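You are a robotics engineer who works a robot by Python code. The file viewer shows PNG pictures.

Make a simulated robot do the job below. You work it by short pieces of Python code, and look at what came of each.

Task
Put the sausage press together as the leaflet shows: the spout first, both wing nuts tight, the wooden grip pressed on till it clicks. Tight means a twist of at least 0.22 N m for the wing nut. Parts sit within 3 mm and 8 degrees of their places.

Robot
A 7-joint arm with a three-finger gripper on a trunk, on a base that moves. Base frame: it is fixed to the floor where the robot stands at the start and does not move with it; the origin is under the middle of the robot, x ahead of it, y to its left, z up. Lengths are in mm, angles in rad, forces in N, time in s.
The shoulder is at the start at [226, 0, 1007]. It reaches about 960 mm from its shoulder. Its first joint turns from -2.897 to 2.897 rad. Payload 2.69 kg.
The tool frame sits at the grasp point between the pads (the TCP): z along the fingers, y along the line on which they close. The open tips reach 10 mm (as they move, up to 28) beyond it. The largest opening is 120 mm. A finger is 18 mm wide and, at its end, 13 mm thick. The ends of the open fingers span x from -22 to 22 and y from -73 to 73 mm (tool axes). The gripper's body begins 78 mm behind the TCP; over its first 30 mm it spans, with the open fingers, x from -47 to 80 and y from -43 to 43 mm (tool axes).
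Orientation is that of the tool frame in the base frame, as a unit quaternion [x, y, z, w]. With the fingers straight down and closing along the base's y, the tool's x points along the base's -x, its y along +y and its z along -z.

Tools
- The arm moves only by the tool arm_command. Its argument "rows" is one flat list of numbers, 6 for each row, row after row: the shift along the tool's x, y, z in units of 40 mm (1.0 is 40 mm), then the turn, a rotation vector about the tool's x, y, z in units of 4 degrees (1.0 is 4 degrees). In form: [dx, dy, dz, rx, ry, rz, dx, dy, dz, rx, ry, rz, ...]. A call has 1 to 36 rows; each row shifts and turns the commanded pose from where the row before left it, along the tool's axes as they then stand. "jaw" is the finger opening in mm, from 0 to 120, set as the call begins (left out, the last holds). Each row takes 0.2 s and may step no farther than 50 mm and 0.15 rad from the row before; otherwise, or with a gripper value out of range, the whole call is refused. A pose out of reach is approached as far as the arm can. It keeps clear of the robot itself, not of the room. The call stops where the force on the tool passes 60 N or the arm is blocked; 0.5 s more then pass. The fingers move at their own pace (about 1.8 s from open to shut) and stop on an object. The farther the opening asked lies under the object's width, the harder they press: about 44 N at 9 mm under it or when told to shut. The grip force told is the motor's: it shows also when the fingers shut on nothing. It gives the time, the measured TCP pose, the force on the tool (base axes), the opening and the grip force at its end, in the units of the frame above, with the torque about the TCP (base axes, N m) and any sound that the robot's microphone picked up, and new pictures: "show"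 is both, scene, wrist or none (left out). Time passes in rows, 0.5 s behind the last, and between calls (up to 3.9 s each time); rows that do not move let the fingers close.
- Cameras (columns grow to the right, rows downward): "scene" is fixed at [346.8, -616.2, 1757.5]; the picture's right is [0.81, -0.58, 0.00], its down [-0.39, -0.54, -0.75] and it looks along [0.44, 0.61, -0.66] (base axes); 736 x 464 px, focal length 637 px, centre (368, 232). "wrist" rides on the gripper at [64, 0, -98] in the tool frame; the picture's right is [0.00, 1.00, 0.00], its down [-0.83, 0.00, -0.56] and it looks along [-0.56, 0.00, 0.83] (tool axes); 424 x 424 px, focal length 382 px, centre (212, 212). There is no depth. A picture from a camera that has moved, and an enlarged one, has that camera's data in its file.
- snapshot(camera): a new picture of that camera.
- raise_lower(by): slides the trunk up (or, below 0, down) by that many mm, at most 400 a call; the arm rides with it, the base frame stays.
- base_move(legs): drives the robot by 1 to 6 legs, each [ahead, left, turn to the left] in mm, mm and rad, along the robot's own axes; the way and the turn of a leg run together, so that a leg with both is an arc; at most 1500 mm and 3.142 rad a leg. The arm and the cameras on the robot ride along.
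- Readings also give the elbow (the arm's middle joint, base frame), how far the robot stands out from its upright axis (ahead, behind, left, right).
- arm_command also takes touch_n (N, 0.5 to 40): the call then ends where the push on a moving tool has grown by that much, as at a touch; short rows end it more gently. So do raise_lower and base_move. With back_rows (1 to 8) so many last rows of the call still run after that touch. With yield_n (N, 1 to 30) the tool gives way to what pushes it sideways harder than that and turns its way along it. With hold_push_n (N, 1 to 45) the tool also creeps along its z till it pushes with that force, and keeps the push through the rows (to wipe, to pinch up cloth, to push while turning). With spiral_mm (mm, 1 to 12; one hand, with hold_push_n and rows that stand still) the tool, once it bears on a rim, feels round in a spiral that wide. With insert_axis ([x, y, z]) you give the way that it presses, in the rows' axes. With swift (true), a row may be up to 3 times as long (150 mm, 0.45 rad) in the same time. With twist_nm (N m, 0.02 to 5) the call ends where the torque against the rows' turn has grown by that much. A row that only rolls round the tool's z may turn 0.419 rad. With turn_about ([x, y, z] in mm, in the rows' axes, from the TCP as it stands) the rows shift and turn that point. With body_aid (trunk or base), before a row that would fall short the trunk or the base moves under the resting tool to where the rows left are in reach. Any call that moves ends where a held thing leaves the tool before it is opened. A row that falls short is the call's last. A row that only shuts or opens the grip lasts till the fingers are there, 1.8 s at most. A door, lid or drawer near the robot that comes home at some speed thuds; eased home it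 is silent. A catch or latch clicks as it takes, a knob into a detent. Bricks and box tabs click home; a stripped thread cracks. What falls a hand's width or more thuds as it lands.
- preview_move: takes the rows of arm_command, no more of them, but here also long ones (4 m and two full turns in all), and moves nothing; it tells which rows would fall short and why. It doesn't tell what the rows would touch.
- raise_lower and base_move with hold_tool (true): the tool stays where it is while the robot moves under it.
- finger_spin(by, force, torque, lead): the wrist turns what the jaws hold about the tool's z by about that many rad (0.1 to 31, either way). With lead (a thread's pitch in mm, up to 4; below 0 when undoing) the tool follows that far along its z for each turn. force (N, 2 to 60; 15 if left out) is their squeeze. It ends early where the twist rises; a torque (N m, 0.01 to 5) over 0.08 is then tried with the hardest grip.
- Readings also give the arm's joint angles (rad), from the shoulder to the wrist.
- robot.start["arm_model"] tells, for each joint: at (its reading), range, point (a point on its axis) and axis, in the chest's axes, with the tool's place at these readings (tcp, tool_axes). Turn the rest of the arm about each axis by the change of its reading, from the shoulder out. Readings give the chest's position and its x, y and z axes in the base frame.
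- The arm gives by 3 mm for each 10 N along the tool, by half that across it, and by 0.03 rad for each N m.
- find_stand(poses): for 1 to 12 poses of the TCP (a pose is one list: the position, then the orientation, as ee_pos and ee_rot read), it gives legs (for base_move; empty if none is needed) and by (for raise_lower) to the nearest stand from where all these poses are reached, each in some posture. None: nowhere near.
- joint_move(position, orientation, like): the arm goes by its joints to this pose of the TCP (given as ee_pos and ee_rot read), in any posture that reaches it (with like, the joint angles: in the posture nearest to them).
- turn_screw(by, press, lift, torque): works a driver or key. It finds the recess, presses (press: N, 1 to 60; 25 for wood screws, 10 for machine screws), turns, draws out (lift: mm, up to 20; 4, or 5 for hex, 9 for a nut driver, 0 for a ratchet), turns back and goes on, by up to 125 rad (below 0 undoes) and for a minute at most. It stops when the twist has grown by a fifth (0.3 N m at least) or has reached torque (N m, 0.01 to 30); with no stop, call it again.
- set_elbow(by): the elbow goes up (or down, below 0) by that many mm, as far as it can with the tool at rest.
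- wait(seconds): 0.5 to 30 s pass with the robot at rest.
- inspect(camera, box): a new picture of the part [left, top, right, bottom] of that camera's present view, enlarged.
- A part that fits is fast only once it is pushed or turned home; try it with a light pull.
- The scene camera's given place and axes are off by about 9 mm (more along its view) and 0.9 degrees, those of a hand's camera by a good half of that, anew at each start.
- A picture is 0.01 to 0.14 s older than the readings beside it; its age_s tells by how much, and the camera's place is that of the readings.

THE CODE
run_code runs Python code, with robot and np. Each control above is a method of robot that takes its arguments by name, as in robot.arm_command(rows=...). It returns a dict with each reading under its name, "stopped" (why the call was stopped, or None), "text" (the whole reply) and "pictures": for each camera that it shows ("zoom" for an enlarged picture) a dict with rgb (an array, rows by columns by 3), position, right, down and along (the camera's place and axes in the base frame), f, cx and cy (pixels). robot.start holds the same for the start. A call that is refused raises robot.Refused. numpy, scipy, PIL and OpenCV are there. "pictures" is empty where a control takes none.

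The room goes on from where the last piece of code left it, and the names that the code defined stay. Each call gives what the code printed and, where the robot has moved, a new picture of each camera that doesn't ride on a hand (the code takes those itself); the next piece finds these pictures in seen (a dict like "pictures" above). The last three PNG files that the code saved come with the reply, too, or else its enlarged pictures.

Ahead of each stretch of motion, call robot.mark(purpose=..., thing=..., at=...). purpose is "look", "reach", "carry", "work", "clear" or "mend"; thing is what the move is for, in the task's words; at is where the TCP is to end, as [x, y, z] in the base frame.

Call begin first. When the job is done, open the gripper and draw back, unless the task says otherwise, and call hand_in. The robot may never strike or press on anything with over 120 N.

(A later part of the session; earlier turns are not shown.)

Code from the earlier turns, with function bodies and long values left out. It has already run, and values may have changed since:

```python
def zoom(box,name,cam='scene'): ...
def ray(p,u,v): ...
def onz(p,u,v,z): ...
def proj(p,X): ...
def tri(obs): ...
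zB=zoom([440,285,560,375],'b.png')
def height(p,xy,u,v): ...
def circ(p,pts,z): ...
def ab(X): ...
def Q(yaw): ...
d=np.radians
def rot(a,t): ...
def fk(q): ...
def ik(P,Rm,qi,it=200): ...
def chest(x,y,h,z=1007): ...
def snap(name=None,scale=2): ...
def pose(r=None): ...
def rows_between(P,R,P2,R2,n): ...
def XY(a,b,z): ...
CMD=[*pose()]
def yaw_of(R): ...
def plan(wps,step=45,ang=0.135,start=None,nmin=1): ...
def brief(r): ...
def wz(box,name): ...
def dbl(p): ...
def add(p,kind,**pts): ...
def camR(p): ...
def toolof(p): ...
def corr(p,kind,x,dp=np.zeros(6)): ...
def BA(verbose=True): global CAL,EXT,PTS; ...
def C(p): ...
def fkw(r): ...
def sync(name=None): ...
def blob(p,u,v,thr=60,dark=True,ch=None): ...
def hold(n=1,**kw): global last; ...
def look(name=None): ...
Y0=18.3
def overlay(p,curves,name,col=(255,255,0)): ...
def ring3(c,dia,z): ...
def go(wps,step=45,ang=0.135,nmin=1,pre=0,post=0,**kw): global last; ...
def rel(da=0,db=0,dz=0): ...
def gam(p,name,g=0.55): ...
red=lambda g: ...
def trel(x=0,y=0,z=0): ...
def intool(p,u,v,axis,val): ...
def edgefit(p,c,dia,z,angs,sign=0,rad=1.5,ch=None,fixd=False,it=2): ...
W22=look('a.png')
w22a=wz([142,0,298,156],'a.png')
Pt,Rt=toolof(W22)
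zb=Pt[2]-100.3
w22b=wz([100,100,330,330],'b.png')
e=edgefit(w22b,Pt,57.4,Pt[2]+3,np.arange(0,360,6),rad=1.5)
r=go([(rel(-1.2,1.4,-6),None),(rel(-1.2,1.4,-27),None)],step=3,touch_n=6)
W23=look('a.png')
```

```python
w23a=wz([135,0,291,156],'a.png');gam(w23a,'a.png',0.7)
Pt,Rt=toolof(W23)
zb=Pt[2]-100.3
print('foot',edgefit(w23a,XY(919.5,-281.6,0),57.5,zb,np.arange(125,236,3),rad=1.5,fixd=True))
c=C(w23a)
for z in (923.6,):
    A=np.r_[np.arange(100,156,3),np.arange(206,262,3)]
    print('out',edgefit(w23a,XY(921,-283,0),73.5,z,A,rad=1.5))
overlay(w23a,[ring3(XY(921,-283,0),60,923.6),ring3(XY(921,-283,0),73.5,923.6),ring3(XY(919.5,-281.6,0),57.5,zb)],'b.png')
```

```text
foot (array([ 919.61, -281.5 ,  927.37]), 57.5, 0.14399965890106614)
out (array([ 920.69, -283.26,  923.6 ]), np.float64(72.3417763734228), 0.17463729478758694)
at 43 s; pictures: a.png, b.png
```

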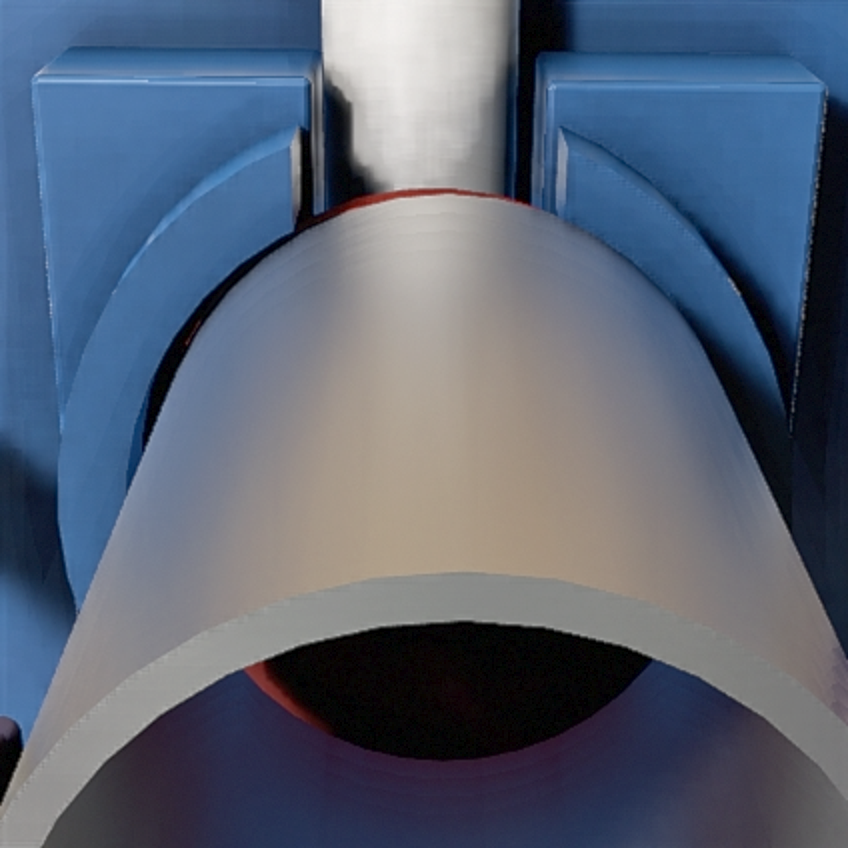

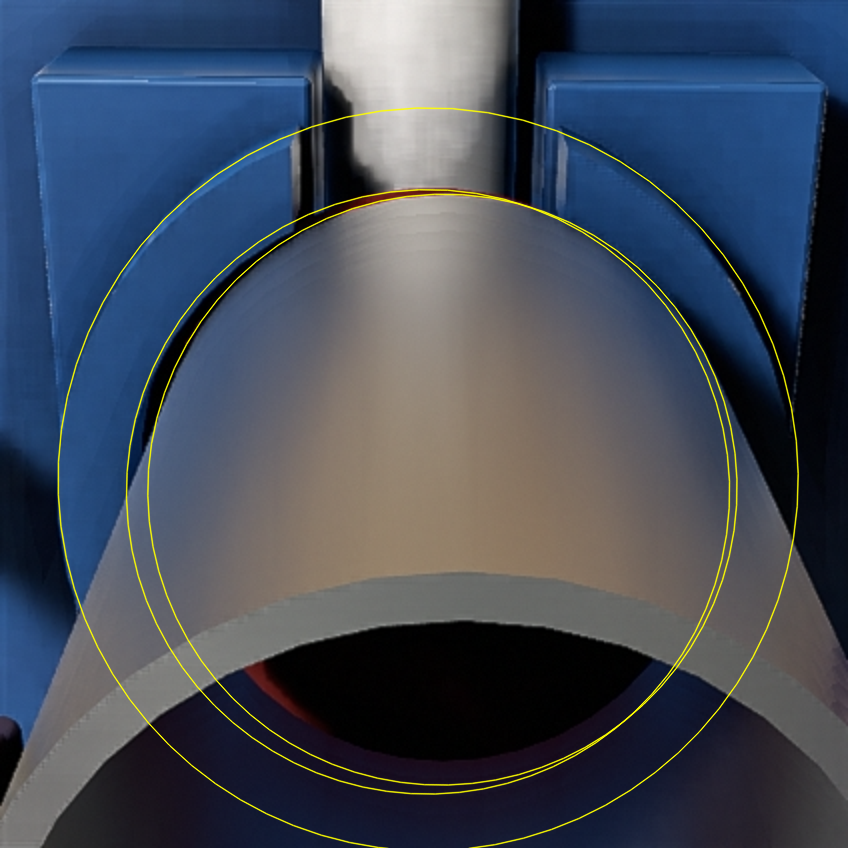

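```python
ZT=871.
r=go([(rel(1.7,-1.6,1),None),(rel(1.7,-1.6,-2),None),(rel(1.7,-1.6,-17),None)],step=2.5,touch_n=7)
W24=look('a.png')
z24=zoom([400,215,470,290],'c.png')
```

```text
t 45.4 pos [ 963.5   19.9 1017.5] ab [ 920.98 -283.77] yaw 17.83 lean [ 0.47 -0.04] F [0.8, -0.5, -2.4] T [-0.01, 0.02, -0.02] open 57.3 grip 41.4 stop stopped in row 8: the force on the tool changed by as much as was asked; the commanded pose now lies on the row's line, as far along as the tool got
   q [-0.801, 1.972, 1.244, 1.737, 1.114, 1.792, 2.091] elbow [ 721.18    3.75 1155.9 ] trunk [-583.0, 30.0]
    {"joints allow a turn about the tool's z of": [0.873, -5.061], 'stopped in row 8': "the force on the tool changed by as much as was asked; the commanded pose now lies on the row's line, as far along as the tool got"}
   cmd [ 921.01 -283.21 1018.16] fk [ 921.4  -284.92 1018.81]
   pic pose [ 921.18 -283.86 1019.33] yaw 18.19 lean ab [ 0.47 -0.28] fk [ 921.4  -284.92 1018.81] cmd [ 921.01 -283.21 1018.16]
at 45 s; pictures: scene, a.png, c.png
```

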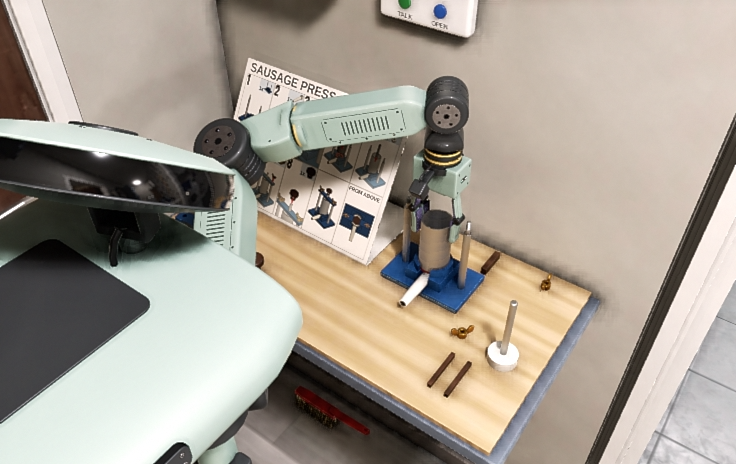

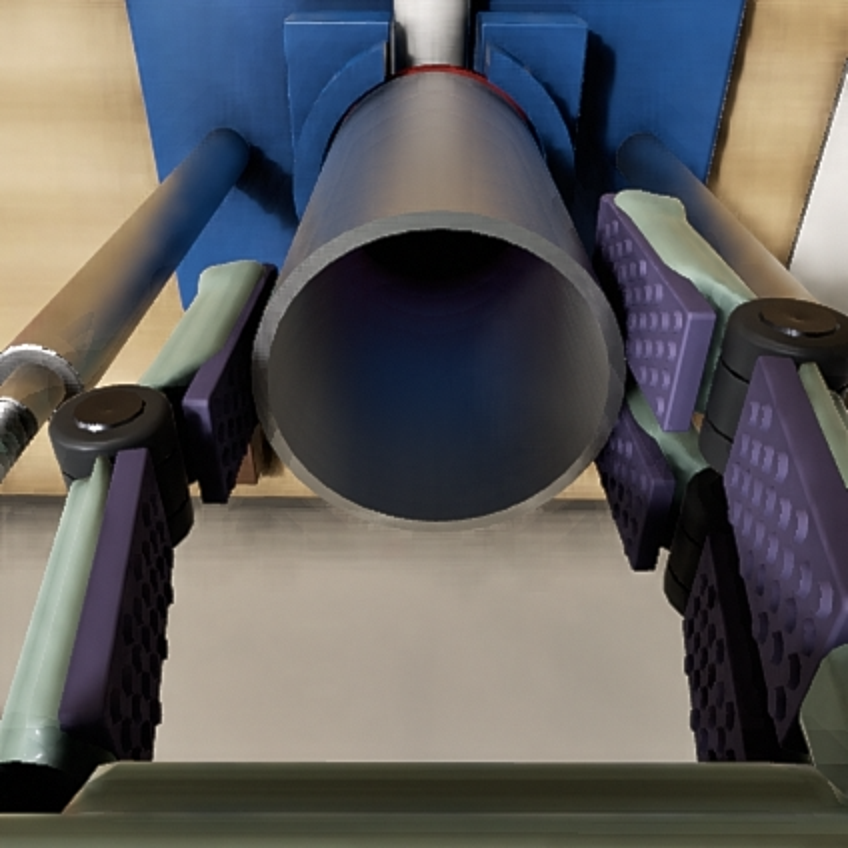

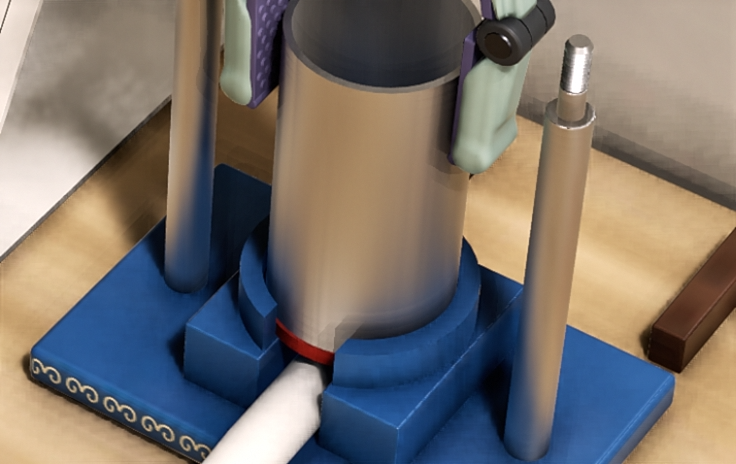

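```python
robot.mark(purpose='clear',thing='cylinder',at=[float(x) for x in rel(0,0,65)])
r=hold(1,jaw=66)
for z in (1165,1175,1185):
    P,R=CMD
    rows=rows_between(P,R,XY(921,-283,z),Q(d(Y0)),6)
    print(z,robot.preview_move(rows=rows)['text'])
PL=edgefit(zB,XY(825.5,-481.4,0),51.5,ZT+18,np.arange(0,360,6),rad=2.5);print(PL,ab(height(C(zB),XY(*PL[0]),440,91)))
zp=zoom([470,285,545,380],'a.png')
overlay(zp,[ring3(XY(*PL[0]),PL[1],ZT+18),ring3(XY(*PL[0]),PL[1],ZT),ring3(XY(*PL[0]),12,1013)],'a.png')
```

```text
t 46.0 pos [ 963.6   19.9 1017.6] ab [ 921.07 -283.8 ] yaw 17.83 lean [ 0.47 -0.04] F [-0.8, 0.3, 0.0] T [-0.03, 0.0, 0.0] open 65.6 grip 0.0 stop None
   q [-0.801, 1.972, 1.244, 1.737, 1.114, 1.792, 2.091] elbow [ 721.18    3.75 1155.9 ] trunk [-583.0, 30.0]
    {'mean force': [-0.17, -0.14, -0.44], "joints allow a turn about the tool's z of": [0.873, -5.061]}
1165 would fall short: row 6 (row 6: joint 2, 6 at its end (1 is at the shoulder); short by 9.0 mm and 0.0 rad; no clear posture reaches the last pose from here; it does with the base 100.0 mm ahead and 0.0 to the left; it does with the tool turned by [-0.244, -0.087, 0.0] rad about the base axes; with body_aid the robot looks for a place from which the rows are in reach)
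1175 would fall short: row 6 (row 6: joint 2, 6 at its end (1 is at the shoulder); short by 19.0 mm and 0.0 rad; no clear posture reaches the last pose from here; it does with the base 200.0 mm ahead and 0.0 to the left; it does with the tool turned by [-0.244, -0.087, 0.0] rad about the base axes; with body_aid the robot looks for a place from which the rows are in reach)
1185 would fall short: row 6 (row 6: joint 2, 6 at its end (1 is at the shoulder); short by 28.0 mm and 0.0 rad; no clear posture reaches the last pose from here; it does with the tool turned by [-0.244, -0.087, 0.0] rad about the base axes; with body_aid the robot looks for a place from which the rows are in reach)
(array([ 825.42, -481.84,  889.  ]), np.float64(51.85087955841192), 0.10434023636465994) [ 825.25 -481.26 1013.28]
at 46 s; pictures: scene, a.png
```

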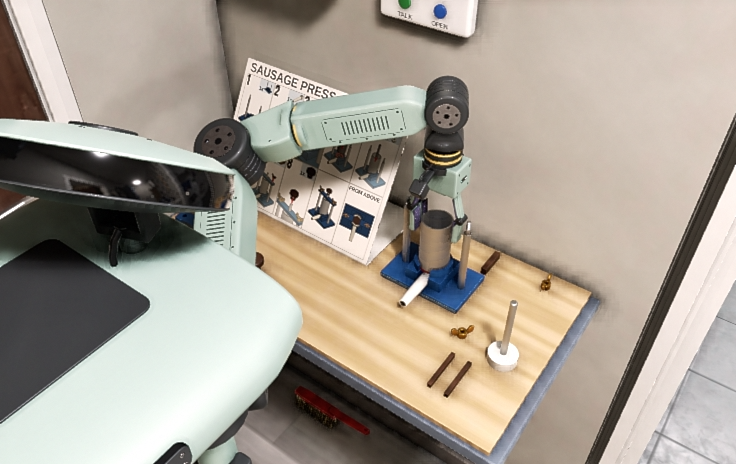

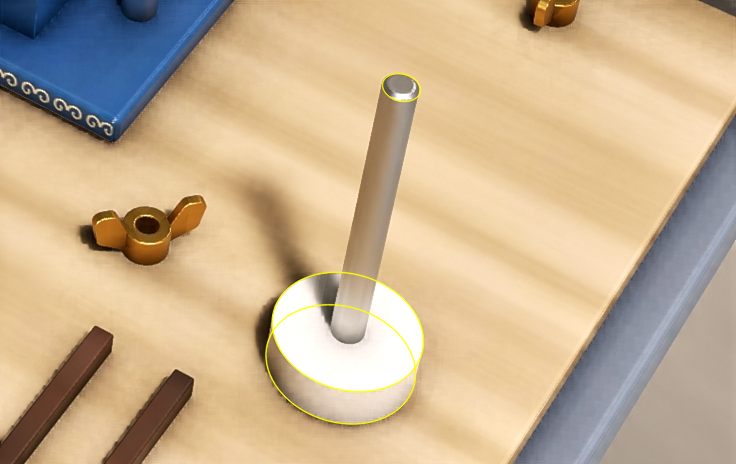

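```python
r=robot.raise_lower(by=29);last=r;brief(r)
CMD[0]=CMD[0]+np.array([0,0,29.])
robot.mark(purpose='reach',thing='plunger',at=[float(x) for x in XY(825.5,-481.5,1014)])
r=go([(XY(915,-283,1075),Q(d(Y0))),(XY(880,-320,1095),Q(d(Y0))),(XY(838,-430,1085),Q(d(Y0))),(XY(825.5,-481.5,1060),Q(d(Y0)))],step=38)
W25=look('a.png')
```

```text
t 47.0 pos [ 962.9   19.6 1047.7] ab [ 920.32 -283.86] yaw 17.83 lean [ 0.47 -0.04] F [0.9, -1.1, 0.2] T [-0.01, -0.01, -0.02] open 65.6 grip 0.0 stop None
   q [-0.799, 1.974, 1.241, 1.733, 1.112, 1.796, 2.091] elbow [ 720.86    5.01 1183.1 ] trunk [-612.0, 1.0]
t 48.9 pos [ 935.2 -199.  1058.6] ab [ 825.35 -482.7 ] yaw 17.95 lean [0.11 0.02] F [-0.3, -0.9, 0.5] T [0.0, -0.01, 0.04] open 65.6 grip 0.1 stop None
   q [-0.337, 2.028, 1.255, 1.74, 1.059, 1.772, 1.614] elbow [ 780.85 -136.18 1201.8 ] trunk [-612.0, 1.0]
    {"joints allow a turn about the tool's z of": [1.396, -4.538]}
   cmd [ 825.5 -481.5 1060. ] fk [ 826.51 -481.77 1058.72]
   pic pose [ 826.97 -481.25 1058.  ] yaw 18.27 lean ab [0.27 0.05] fk [ 826.51 -481.77 1058.72] cmd [ 825.5 -481.5 1060. ]
at 49 s; pictures: scene, a.png
```

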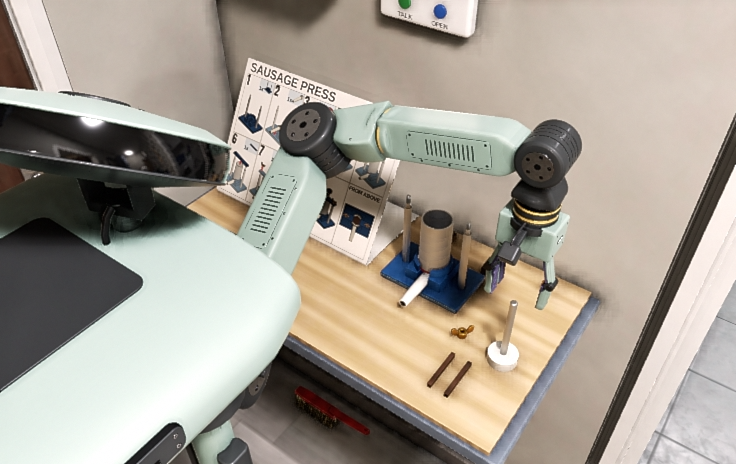

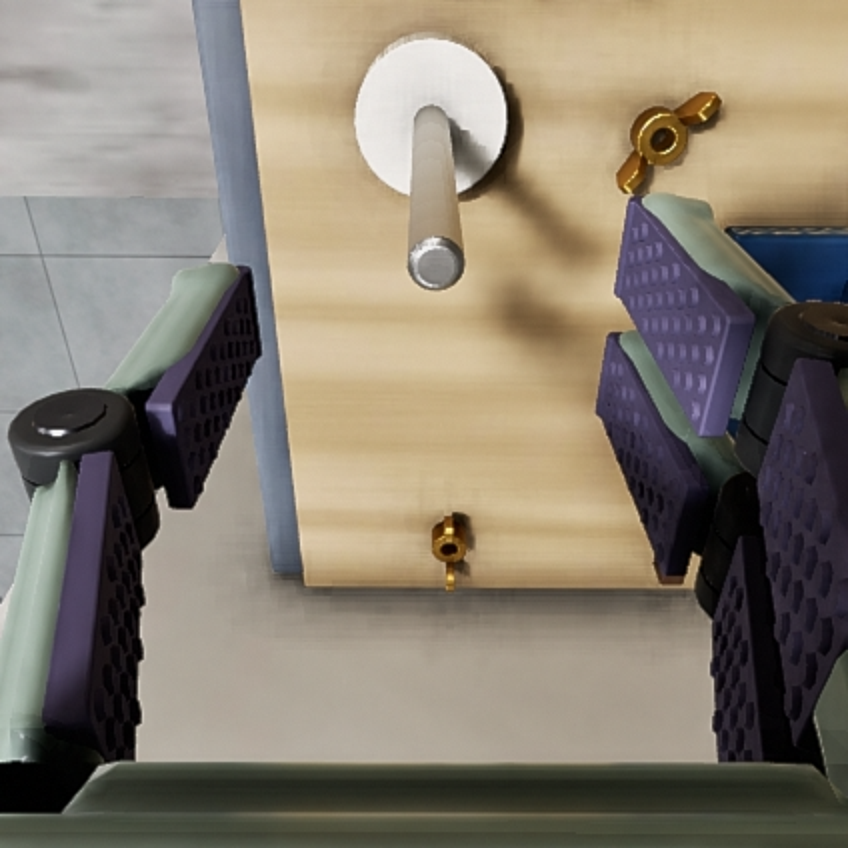

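```python
w25a=wz([145,10,290,155],'a.png');w25b=wz([295,35,370,110],'b.png');w25c=wz([190,240,262,312],'c.png')
Pt,Rt=toolof(W25)
for z in (887,889,891):
    print('disc',edgefit(w25a,XY(826,-481.4,0),51,z,np.r_[np.arange(30,125,4),np.arange(235,330,4)],rad=2.5,sign=-1))
for z in (1011,1013,1015):
    o=circ(C(W25),[(407,263),(465,263),(436,236),(436,291)],z);print(z,ab(np.r_[o[0],0]),o[1])
```

```text
disc (array([ 826.33, -480.93,  887.  ]), np.float64(51.906190892988505), 0.029555443495988598)
disc (array([ 825.87, -480.94,  889.  ]), np.float64(51.52172391175967), 0.036930045899477904)
disc (array([ 825.41, -480.96,  891.  ]), np.float64(51.15829407681115), 0.03342093975355276)
1011 [ 826.01 -480.63    0.  ] 12.076596457782857
1013 [ 825.18 -480.66    0.  ] 11.915325945277141
1015 [ 824.35 -480.69    0.  ] 11.754055432700826
at 49 s; pictures: a.png, b.png, c.png
```

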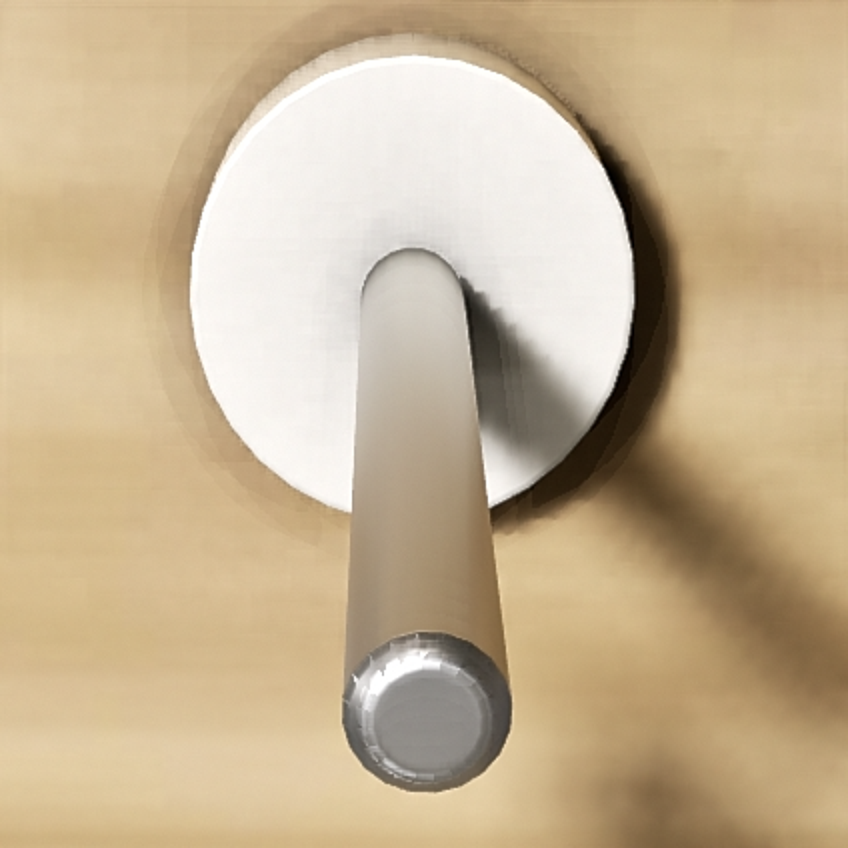

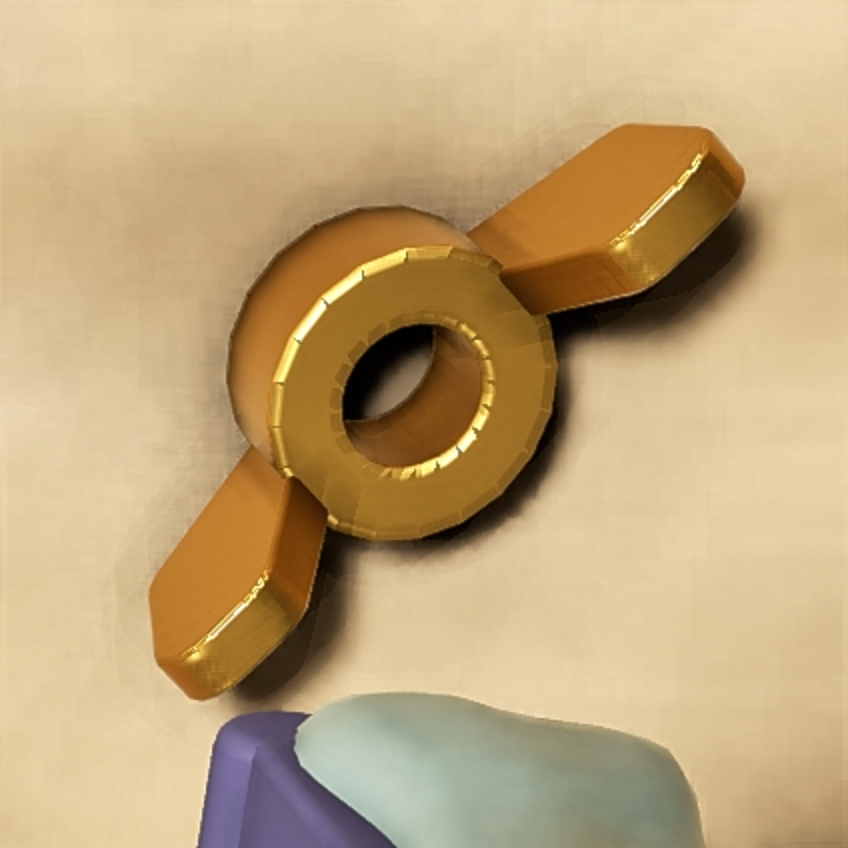

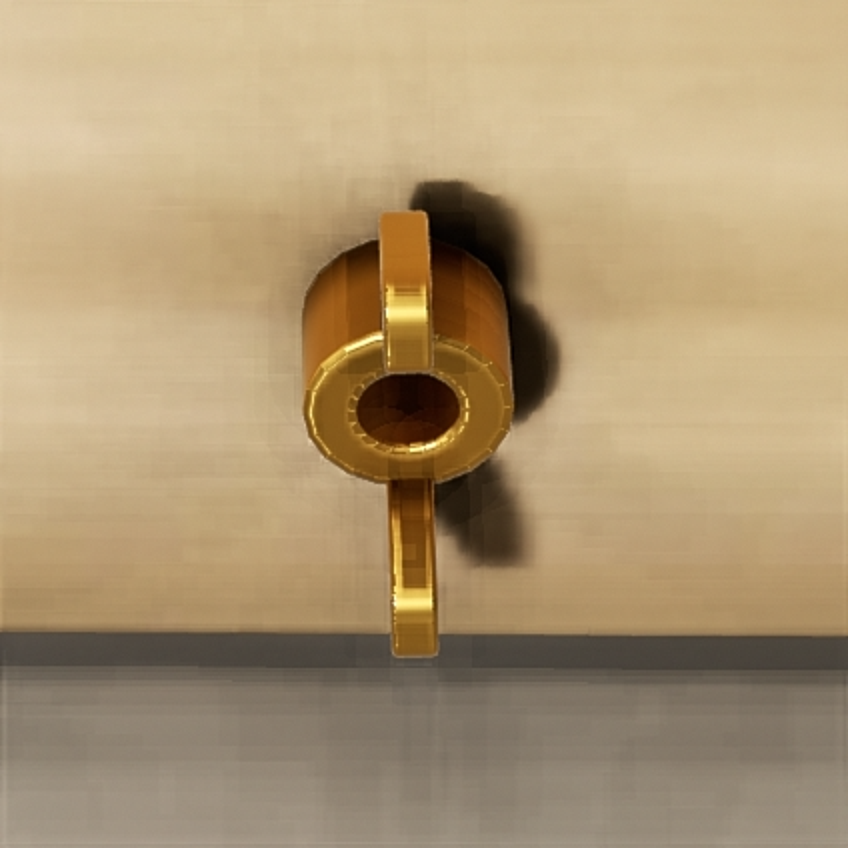

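```python
add(w25b,'w',n1=(413,394));add(w25c,'w',n2=(409,408))
r=go([(XY(825.8,-481.2,1040),None),(XY(825.8,-481.2,1014.5),None)],step=16,jaw=28)
W26=look('a.png')
```

```text
t 49.9 pos [ 934.5 -197.4 1014. ] ab [ 825.19 -480.96] yaw 18.17 lean [0.32 0.17] F [0.1, 0.5, -0.2] T [-0.02, 0.01, 0.0] open 27.7 grip 0.0 stop None
   q [-0.351, 1.972, 1.307, 1.824, 1.115, 1.705, 1.587] elbow [ 789.24 -127.68 1185.1 ] trunk [-612.0, 1.0]
    {"joints allow a turn about the tool's z of": [1.396, -4.538]}
   cmd [ 825.8 -481.2 1014.5] fk [ 825.63 -481.29 1013.83]
   pic pose [ 825.74 -480.99 1014.9 ] yaw 18.25 lean ab [ 0.27 -0.03] fk [ 825.63 -481.29 1013.83] cmd [ 825.8 -481.2 1014.5]
at 50 s; pictures: scene, a.png
```

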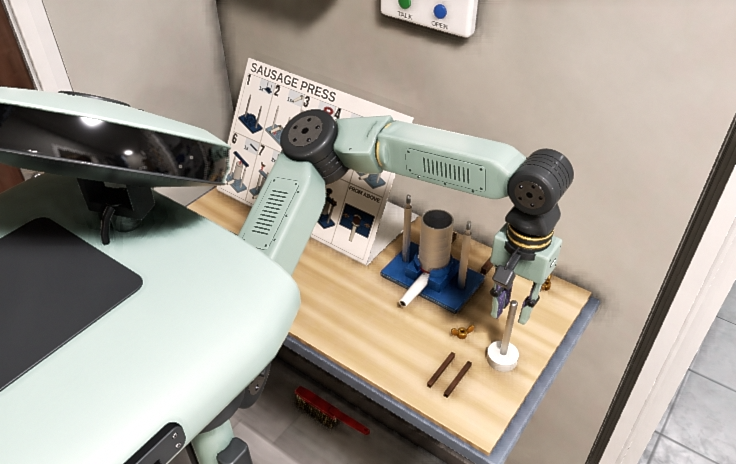

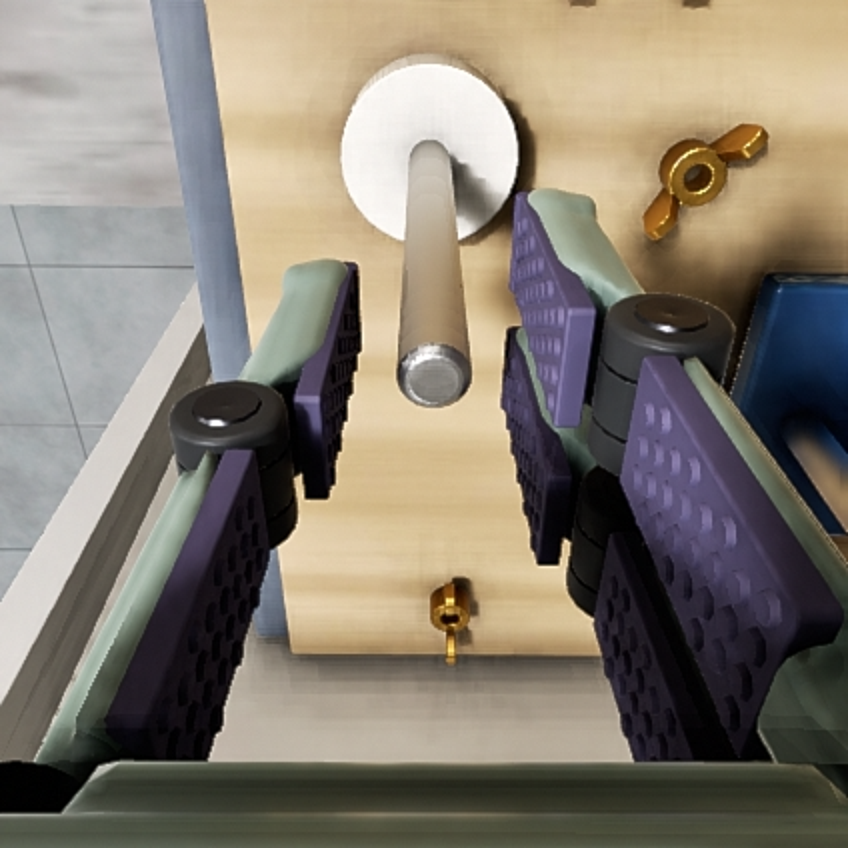

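```python
r=hold(1,jaw=0)
W27=look('b.png')
wps=[(XY(826,-470,1060),Q(d(Y0))),(XY(830,-385,1135),Q(d(Y0))),(XY(848,-310,1172),Q(d(Y0))),(XY(885,-286,1175),Q(d(Y0))),(XY(921.2,-283.5,1172),Q(d(Y0)))]
pv=robot.preview_move(rows=plan(wps,step=32)[0]);print(pv['text'])
```

```text
t 50.8 pos [ 934.8 -197.3 1014. ] ab [ 825.5  -480.96] yaw 18.17 lean [0.32 0.17] F [0.4, 0.5, 0.0] T [0.03, -0.02, -0.02] open 11.5 grip 36.9 stop None
   q [-0.351, 1.974, 1.307, 1.822, 1.115, 1.705, 1.587] elbow [ 789.24 -127.68 1185.1 ] trunk [-612.0, 1.0]
    {'mean force': [-0.04, -0.15, -0.11], "joints allow a turn about the tool's z of": [1.396, -4.538]}
   pic pose [ 826.02 -481.03 1014.96] yaw 18.25 lean ab [ 0.32 -0.01] fk [ 826.35 -481.39 1014.47] cmd [ 825.8 -481.2 1014.5]
every row is in reach
at 51 s; pictures: scene, b.png
```

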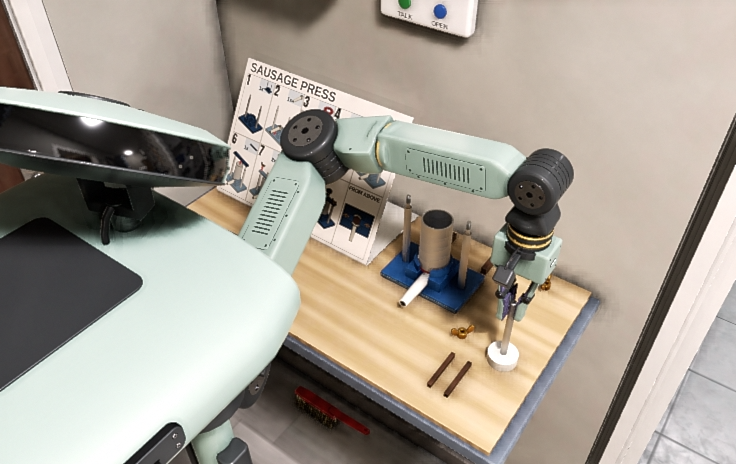

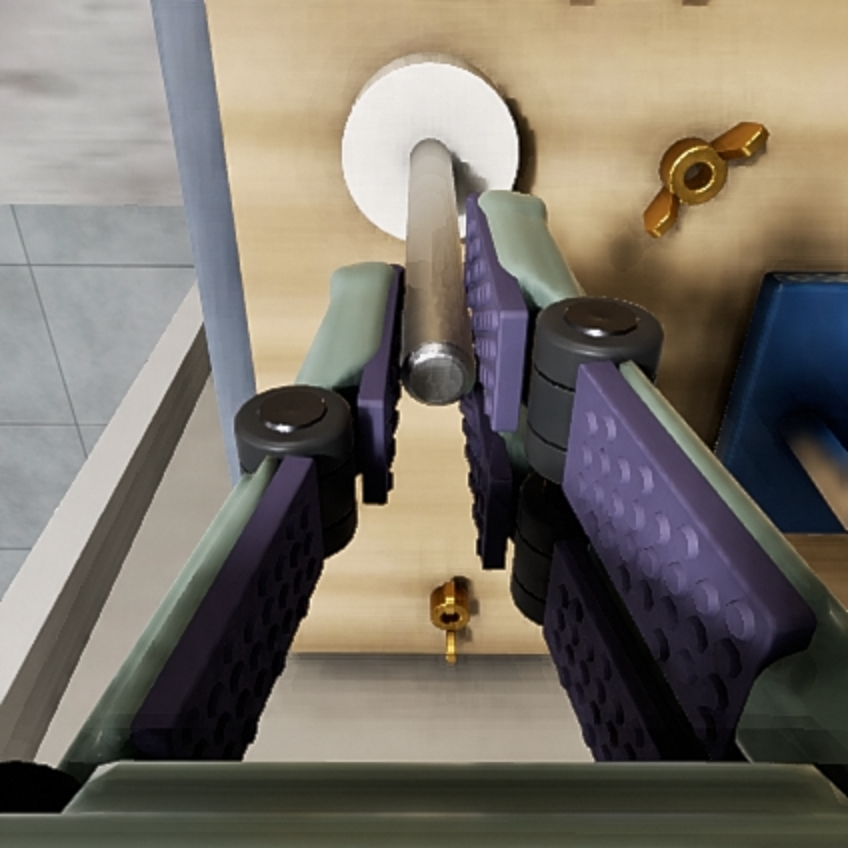

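```python
robot.mark(purpose='carry',thing='plunger',at=[float(x) for x in XY(921,-283.5,1058)])
r=go(wps,step=32)
W28=look('a.png')
w28a=wz([140,5,290,155],'b.png')
z28=zoom([405,165,475,235],'c.png')
```

```text
t 53.5 pos [ 962.9   21.6 1170.6] ab [ 920.94 -281.97] yaw 17.95 lean [0.1  0.13] F [-0.5, -0.5, -1.9] T [-0.01, -0.02, -0.03] open 11.5 grip 44.2 stop None
   q [-0.705, 2.107, 1.124, 1.436, 1.04, 2.021, 2.164] elbow [ 719.6   -37.97 1235.4 ] trunk [-612.0, 1.0]
    {"joints allow a turn about the tool's z of": [0.698, -5.061]}
   cmd [ 921.2 -283.5 1172. ] fk [ 921.77 -282.42 1171.15]
   pic pose [ 921.93 -282.36 1172.1 ] yaw 18.37 lean ab [0.26 0.02] fk [ 921.77 -282.42 1171.15] cmd [ 921.2 -283.5 1172. ]
at 53 s; pictures: scene, a.png, b.png, c.png
```

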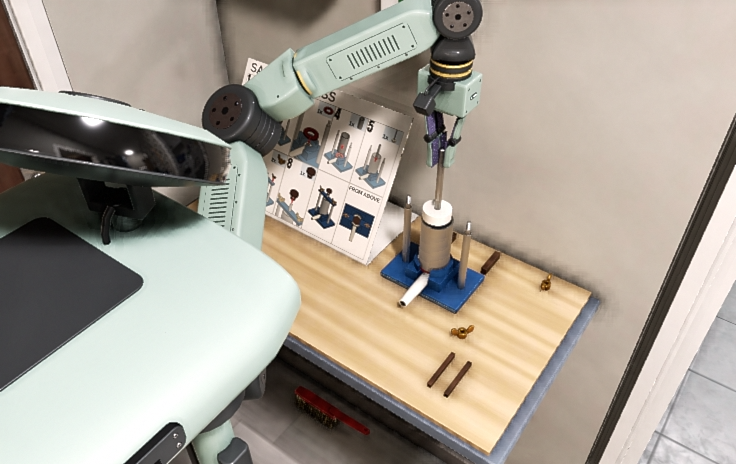

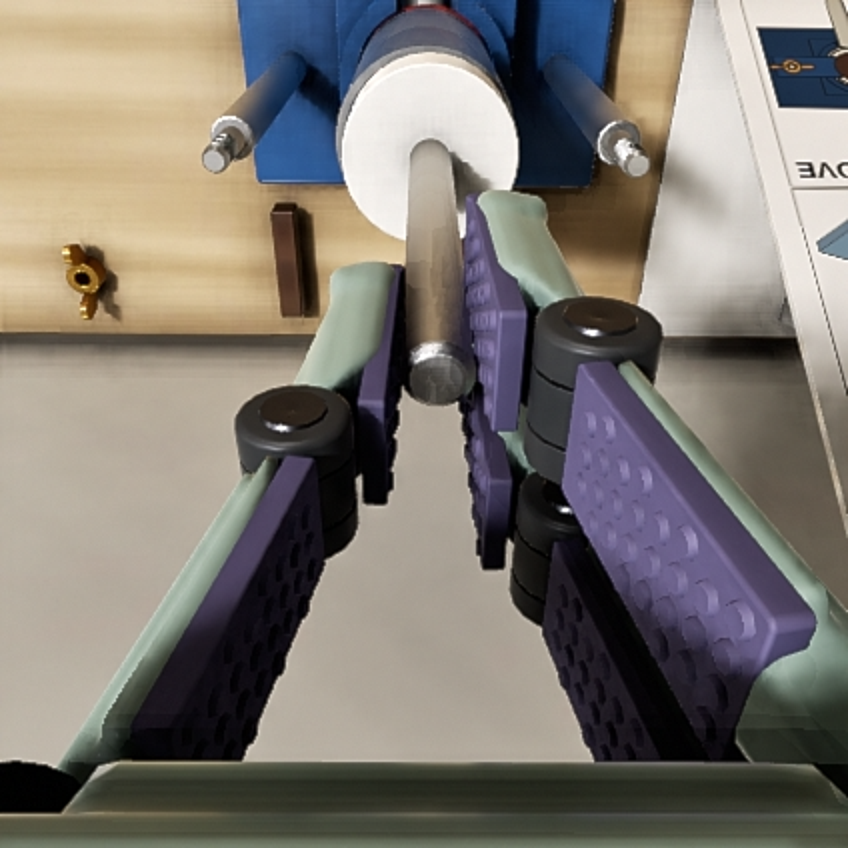

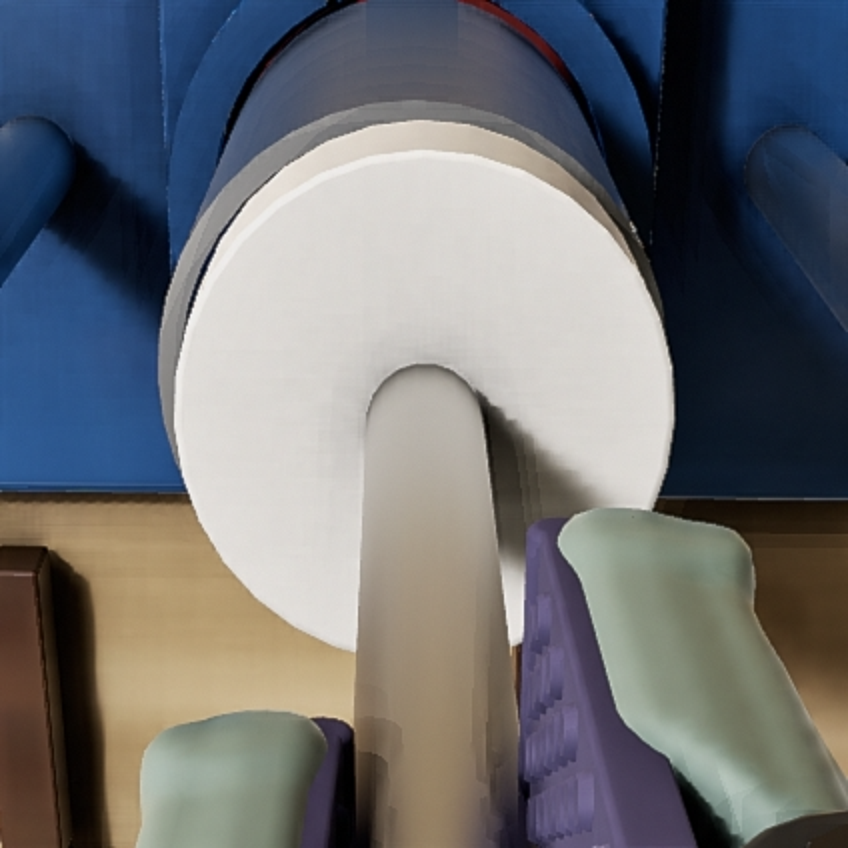

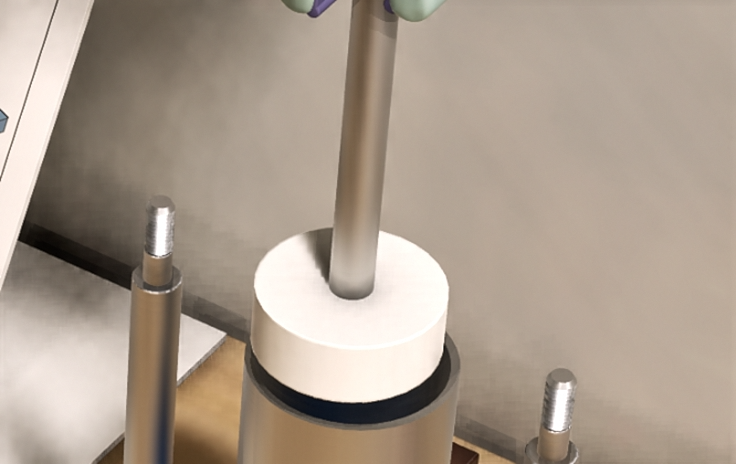

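```python
Pt,Rt=toolof(W28)
print('disc top',edgefit(w28a,XY(922,-282.3,0),51.4,Pt[2]-125.5,np.r_[np.arange(60,125,4),np.arange(235,335,4)],rad=2.0,sign=-1))
print('disc bottom',edgefit(w28a,XY(922,-282.3,0),51.4,Pt[2]-143.5,np.arange(135,226,4),rad=1.2,sign=-1,fixd=True))
o=circ(C(w28a),[(159,360),(175,275),(230,180),(320,118),(420,100),(520,118),(600,180),(640,245),(660,300),(172,450)],1020.5);print(ab(np.r_[o[0],0]),o[1],o[2])
print('cyl',edgefit(w28a,o[0],57.4,1020.5,np.arange(105,285,4),rad=0.8))
w28b=wz([85,45,145,105],'a.png');w28c=wz([283,45,343,105],'b.png')
for nm,p,z in (('scene',z28,Pt[2]-143.5),):
    print('scene disc bottom',edgefit(p,XY(922,-282.3,0),51.4,z,np.arange(140,290,4),rad=3,sign=-1,fixd=True))
    print('scene cyl',edgefit(p,XY(922,-283.5,0),52.4,1020.5,np.arange(150,310,4),rad=2.5,sign=1,fixd=True))
```

```text
disc top (array([ 921.07, -282.67, 1046.6 ]), np.float64(51.730564685652205), 0.043792541462256196)
disc bottom (array([ 920.96, -282.71, 1028.6 ]), 51.4, 0.028502808607424157)
[ 923.33 -283.71    0.  ] 57.98841310494246 [ 0.   -0.17 -0.02 -0.09 -0.14  0.39  0.15 -0.19 -0.13  0.18]
cyl (array([ 923.65, -283.72, 1020.5 ]), np.float64(58.231822814338116), 0.04174737918352989)
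scene disc bottom (array([ 921.03, -282.01, 1028.6 ]), 51.4, 0.04814604519016186)
scene cyl (array([ 923.19, -283.32, 1020.5 ]), 52.4, 0.09681019407235247)
at 53 s; pictures: a.png, b.png
```

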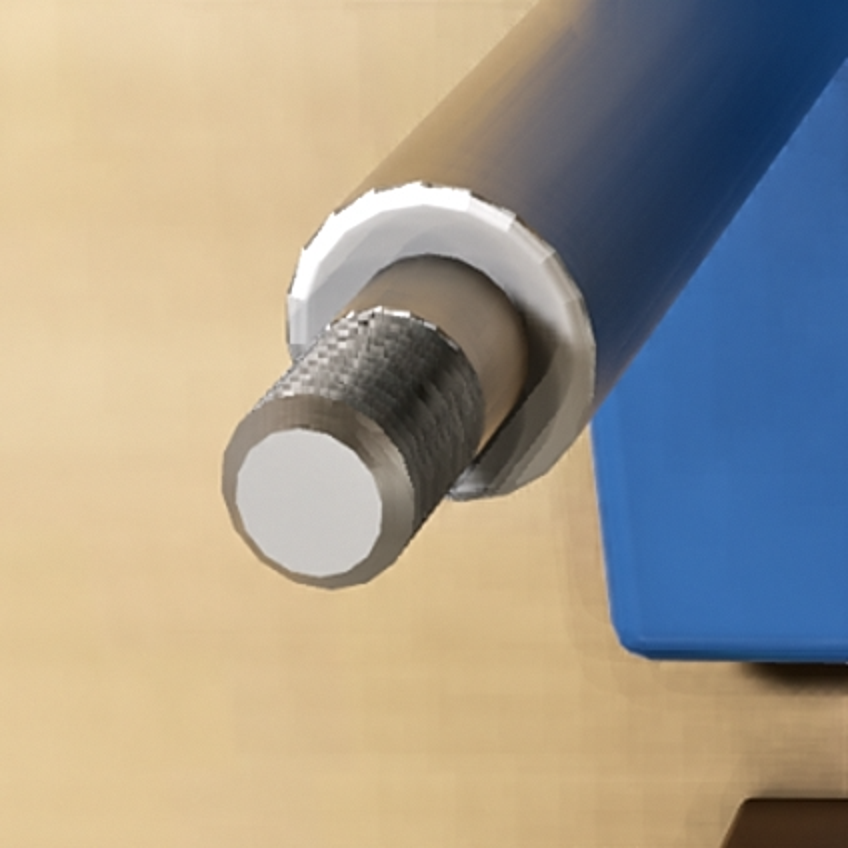

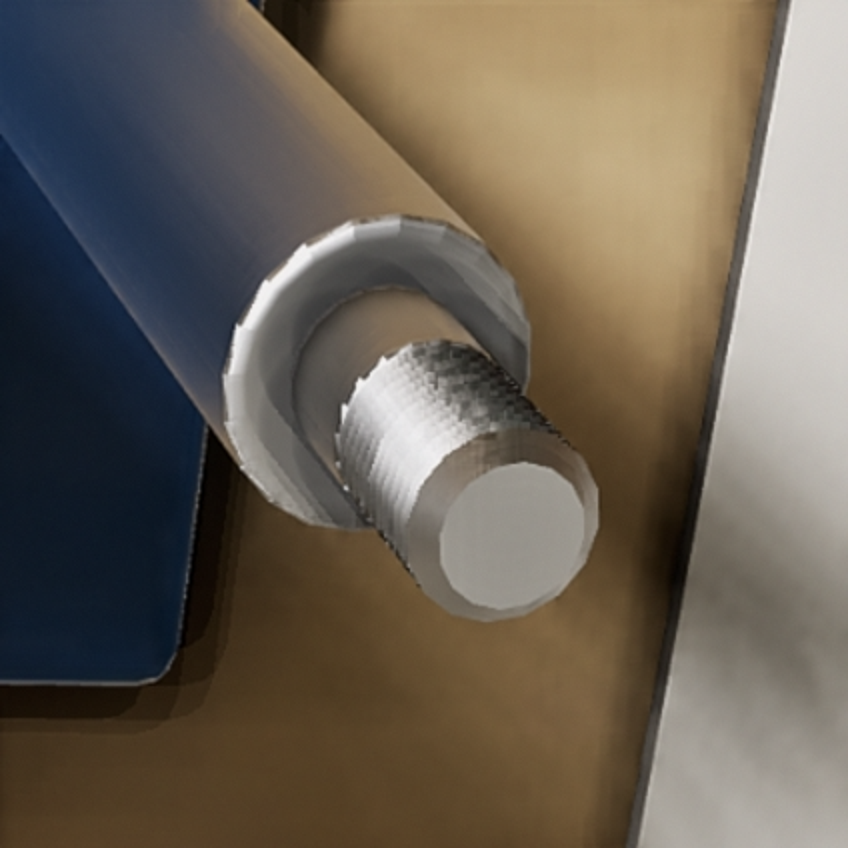

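```python
add(w28b,'w',pR=(309,503),pRs=(441,341));add(w28c,'w',pL=(512,536),pLs=(377,371))
r=go([(rel(2.4,-0.3,-4),None),(rel(2.4,-0.3,-28),None)],step=3,touch_n=3.5)
W29=look()
w29a=wz([140,5,290,155],'b.png')
z29=zoom([405,165,475,235],'c.png')
```

```text
t 55.9 pos [ 965.    20.5 1143.7] ab [ 922.59 -283.67] yaw 18.19 lean [ 0.13 -0.1 ] F [0.5, 0.9, -1.4] T [-0.02, -0.02, 0.0] open 11.5 grip 43.5 stop None
   q [-0.728, 2.075, 1.148, 1.508, 1.051, 1.967, 2.147] elbow [ 721.35  -26.96 1221.5 ] trunk [-612.0, 1.0]
    {"joints allow a turn about the tool's z of": [0.873, -5.061]}
   cmd [ 923.6 -283.8 1144. ] fk [ 923.91 -283.62 1143.86]
   pic pose [ 923.41 -283.44 1144.53] yaw 18.23 lean ab [ 0.3  -0.06] fk [ 923.91 -283.62 1143.86] cmd [ 923.6 -283.8 1144. ]
at 56 s; pictures: scene, b.png, c.png
```

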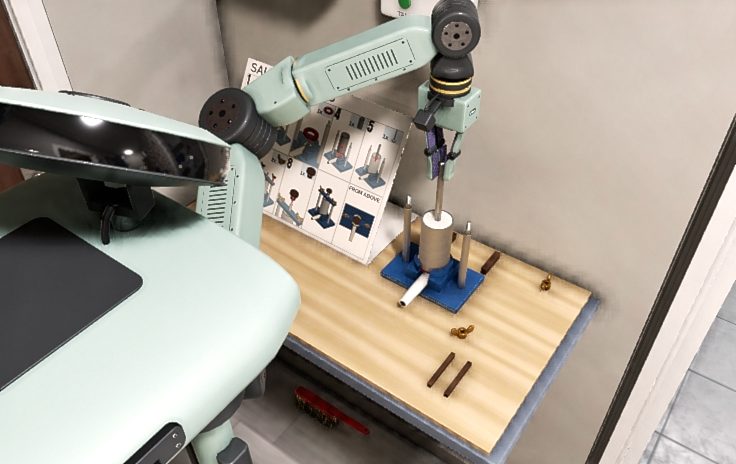

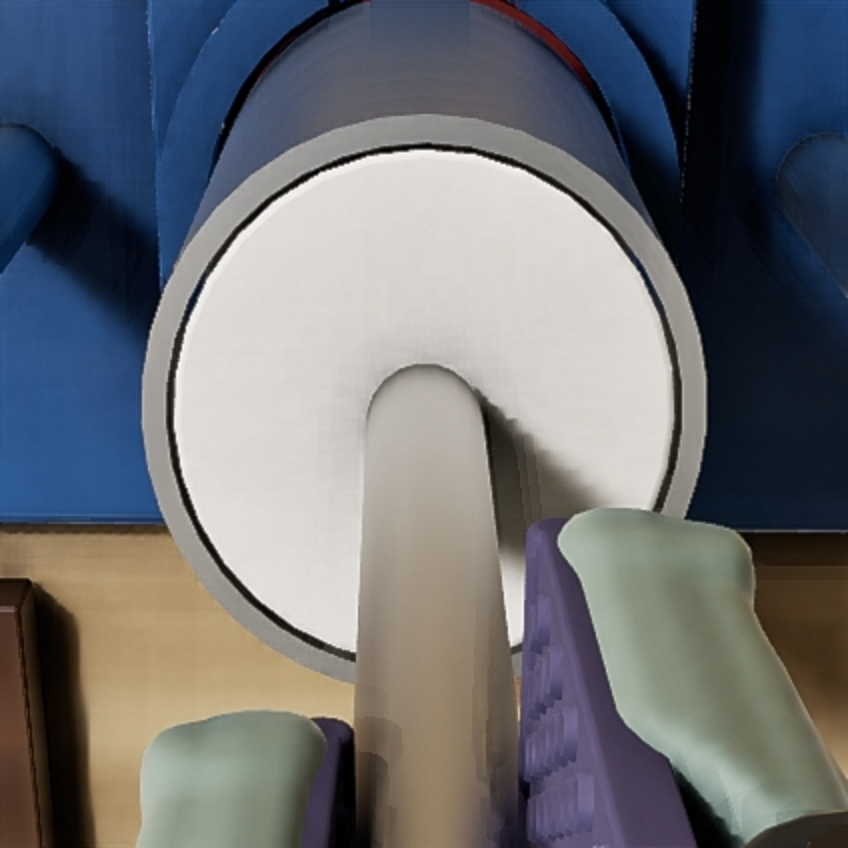

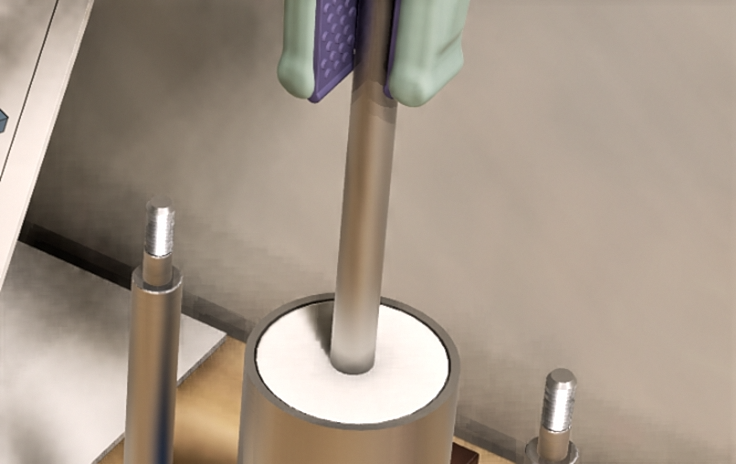

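```python
r=go([(rel(-0.6,0,-89),None)],step=5,touch_n=7)
W30=look('a.png')
z30=zoom([400,180,475,290],'c.png')
```

```text
t 60.3 pos [ 965.3   20.6 1059. ] ab [ 922.91 -283.67] yaw 18.19 lean [ 0.28 -0.3 ] F [-0.1, -0.1, 0.9] T [0.09, 0.03, 0.0] open 11.5 grip 44.0 stop stopped in row 18: the force on the tool changed by as much as was asked; the commanded pose now lies on the row's line, as far along as the tool got
   q [-0.777, 1.951, 1.213, 1.703, 1.127, 1.841, 2.084] elbow [ 728.68    1.9  1180.4 ] trunk [-613.0, 0.0]
    {"joints allow a turn about the tool's z of": [0.873, -5.061], 'stopped in row 18': "the force on the tool changed by as much as was asked; the commanded pose now lies on the row's line, as far along as the tool got"}
   cmd [ 923.03 -283.8  1059.07] fk [ 923.93 -284.34 1059.13]
   pic pose [ 922.67 -284.65 1060.1 ] yaw 18.45 lean ab [ 0.18 -0.35] fk [ 923.93 -284.34 1059.13] cmd [ 923.03 -283.8  1059.07]
at 60 s; pictures: scene, a.png, c.png
```

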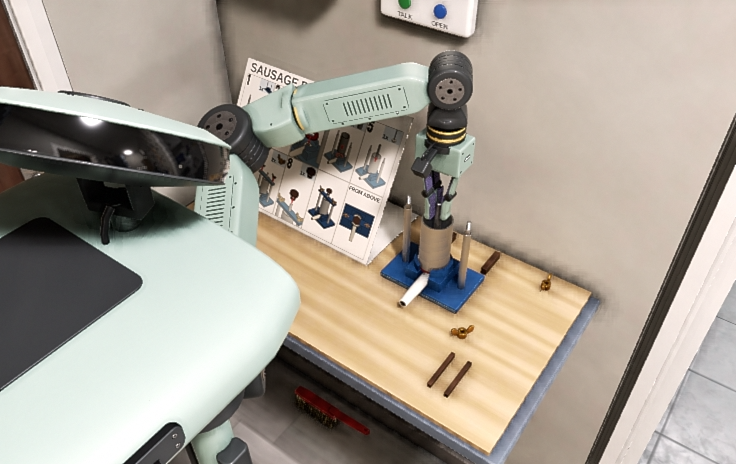

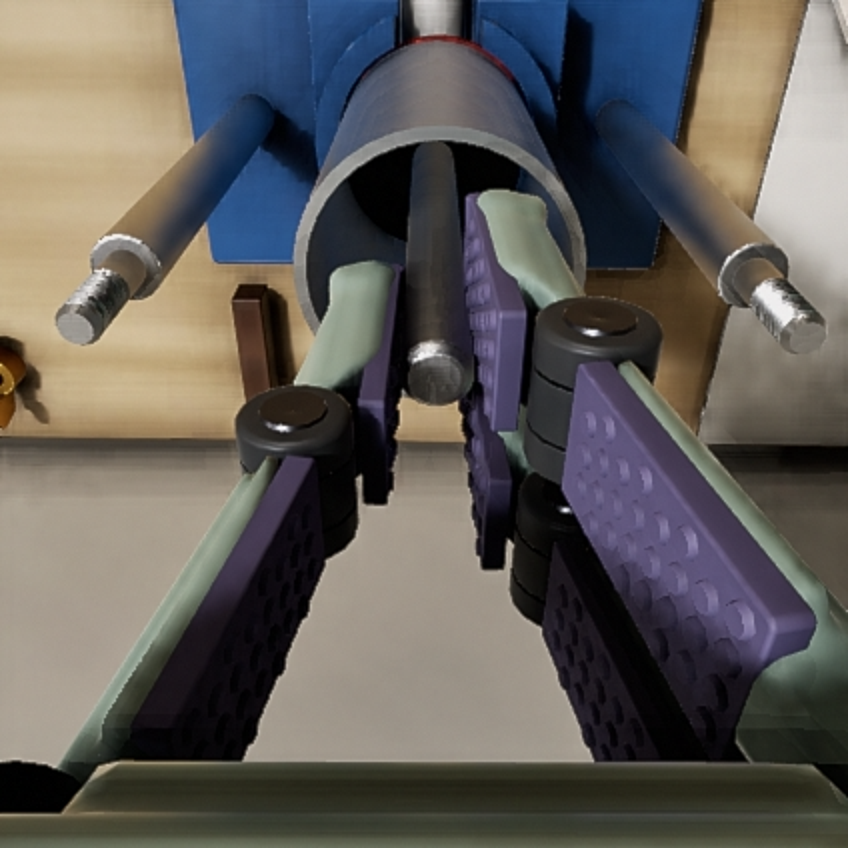

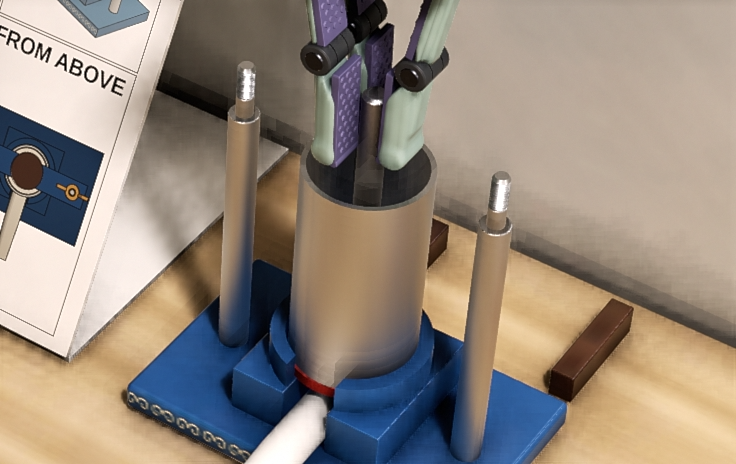

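```python
w30a=wz([20,110,92,182],'a.png');w30b=wz([352,112,424,184],'b.png');w30c=wz([183,150,255,222],'c.png')
```

```text
at 60 s; pictures: a.png, b.png, c.png
```

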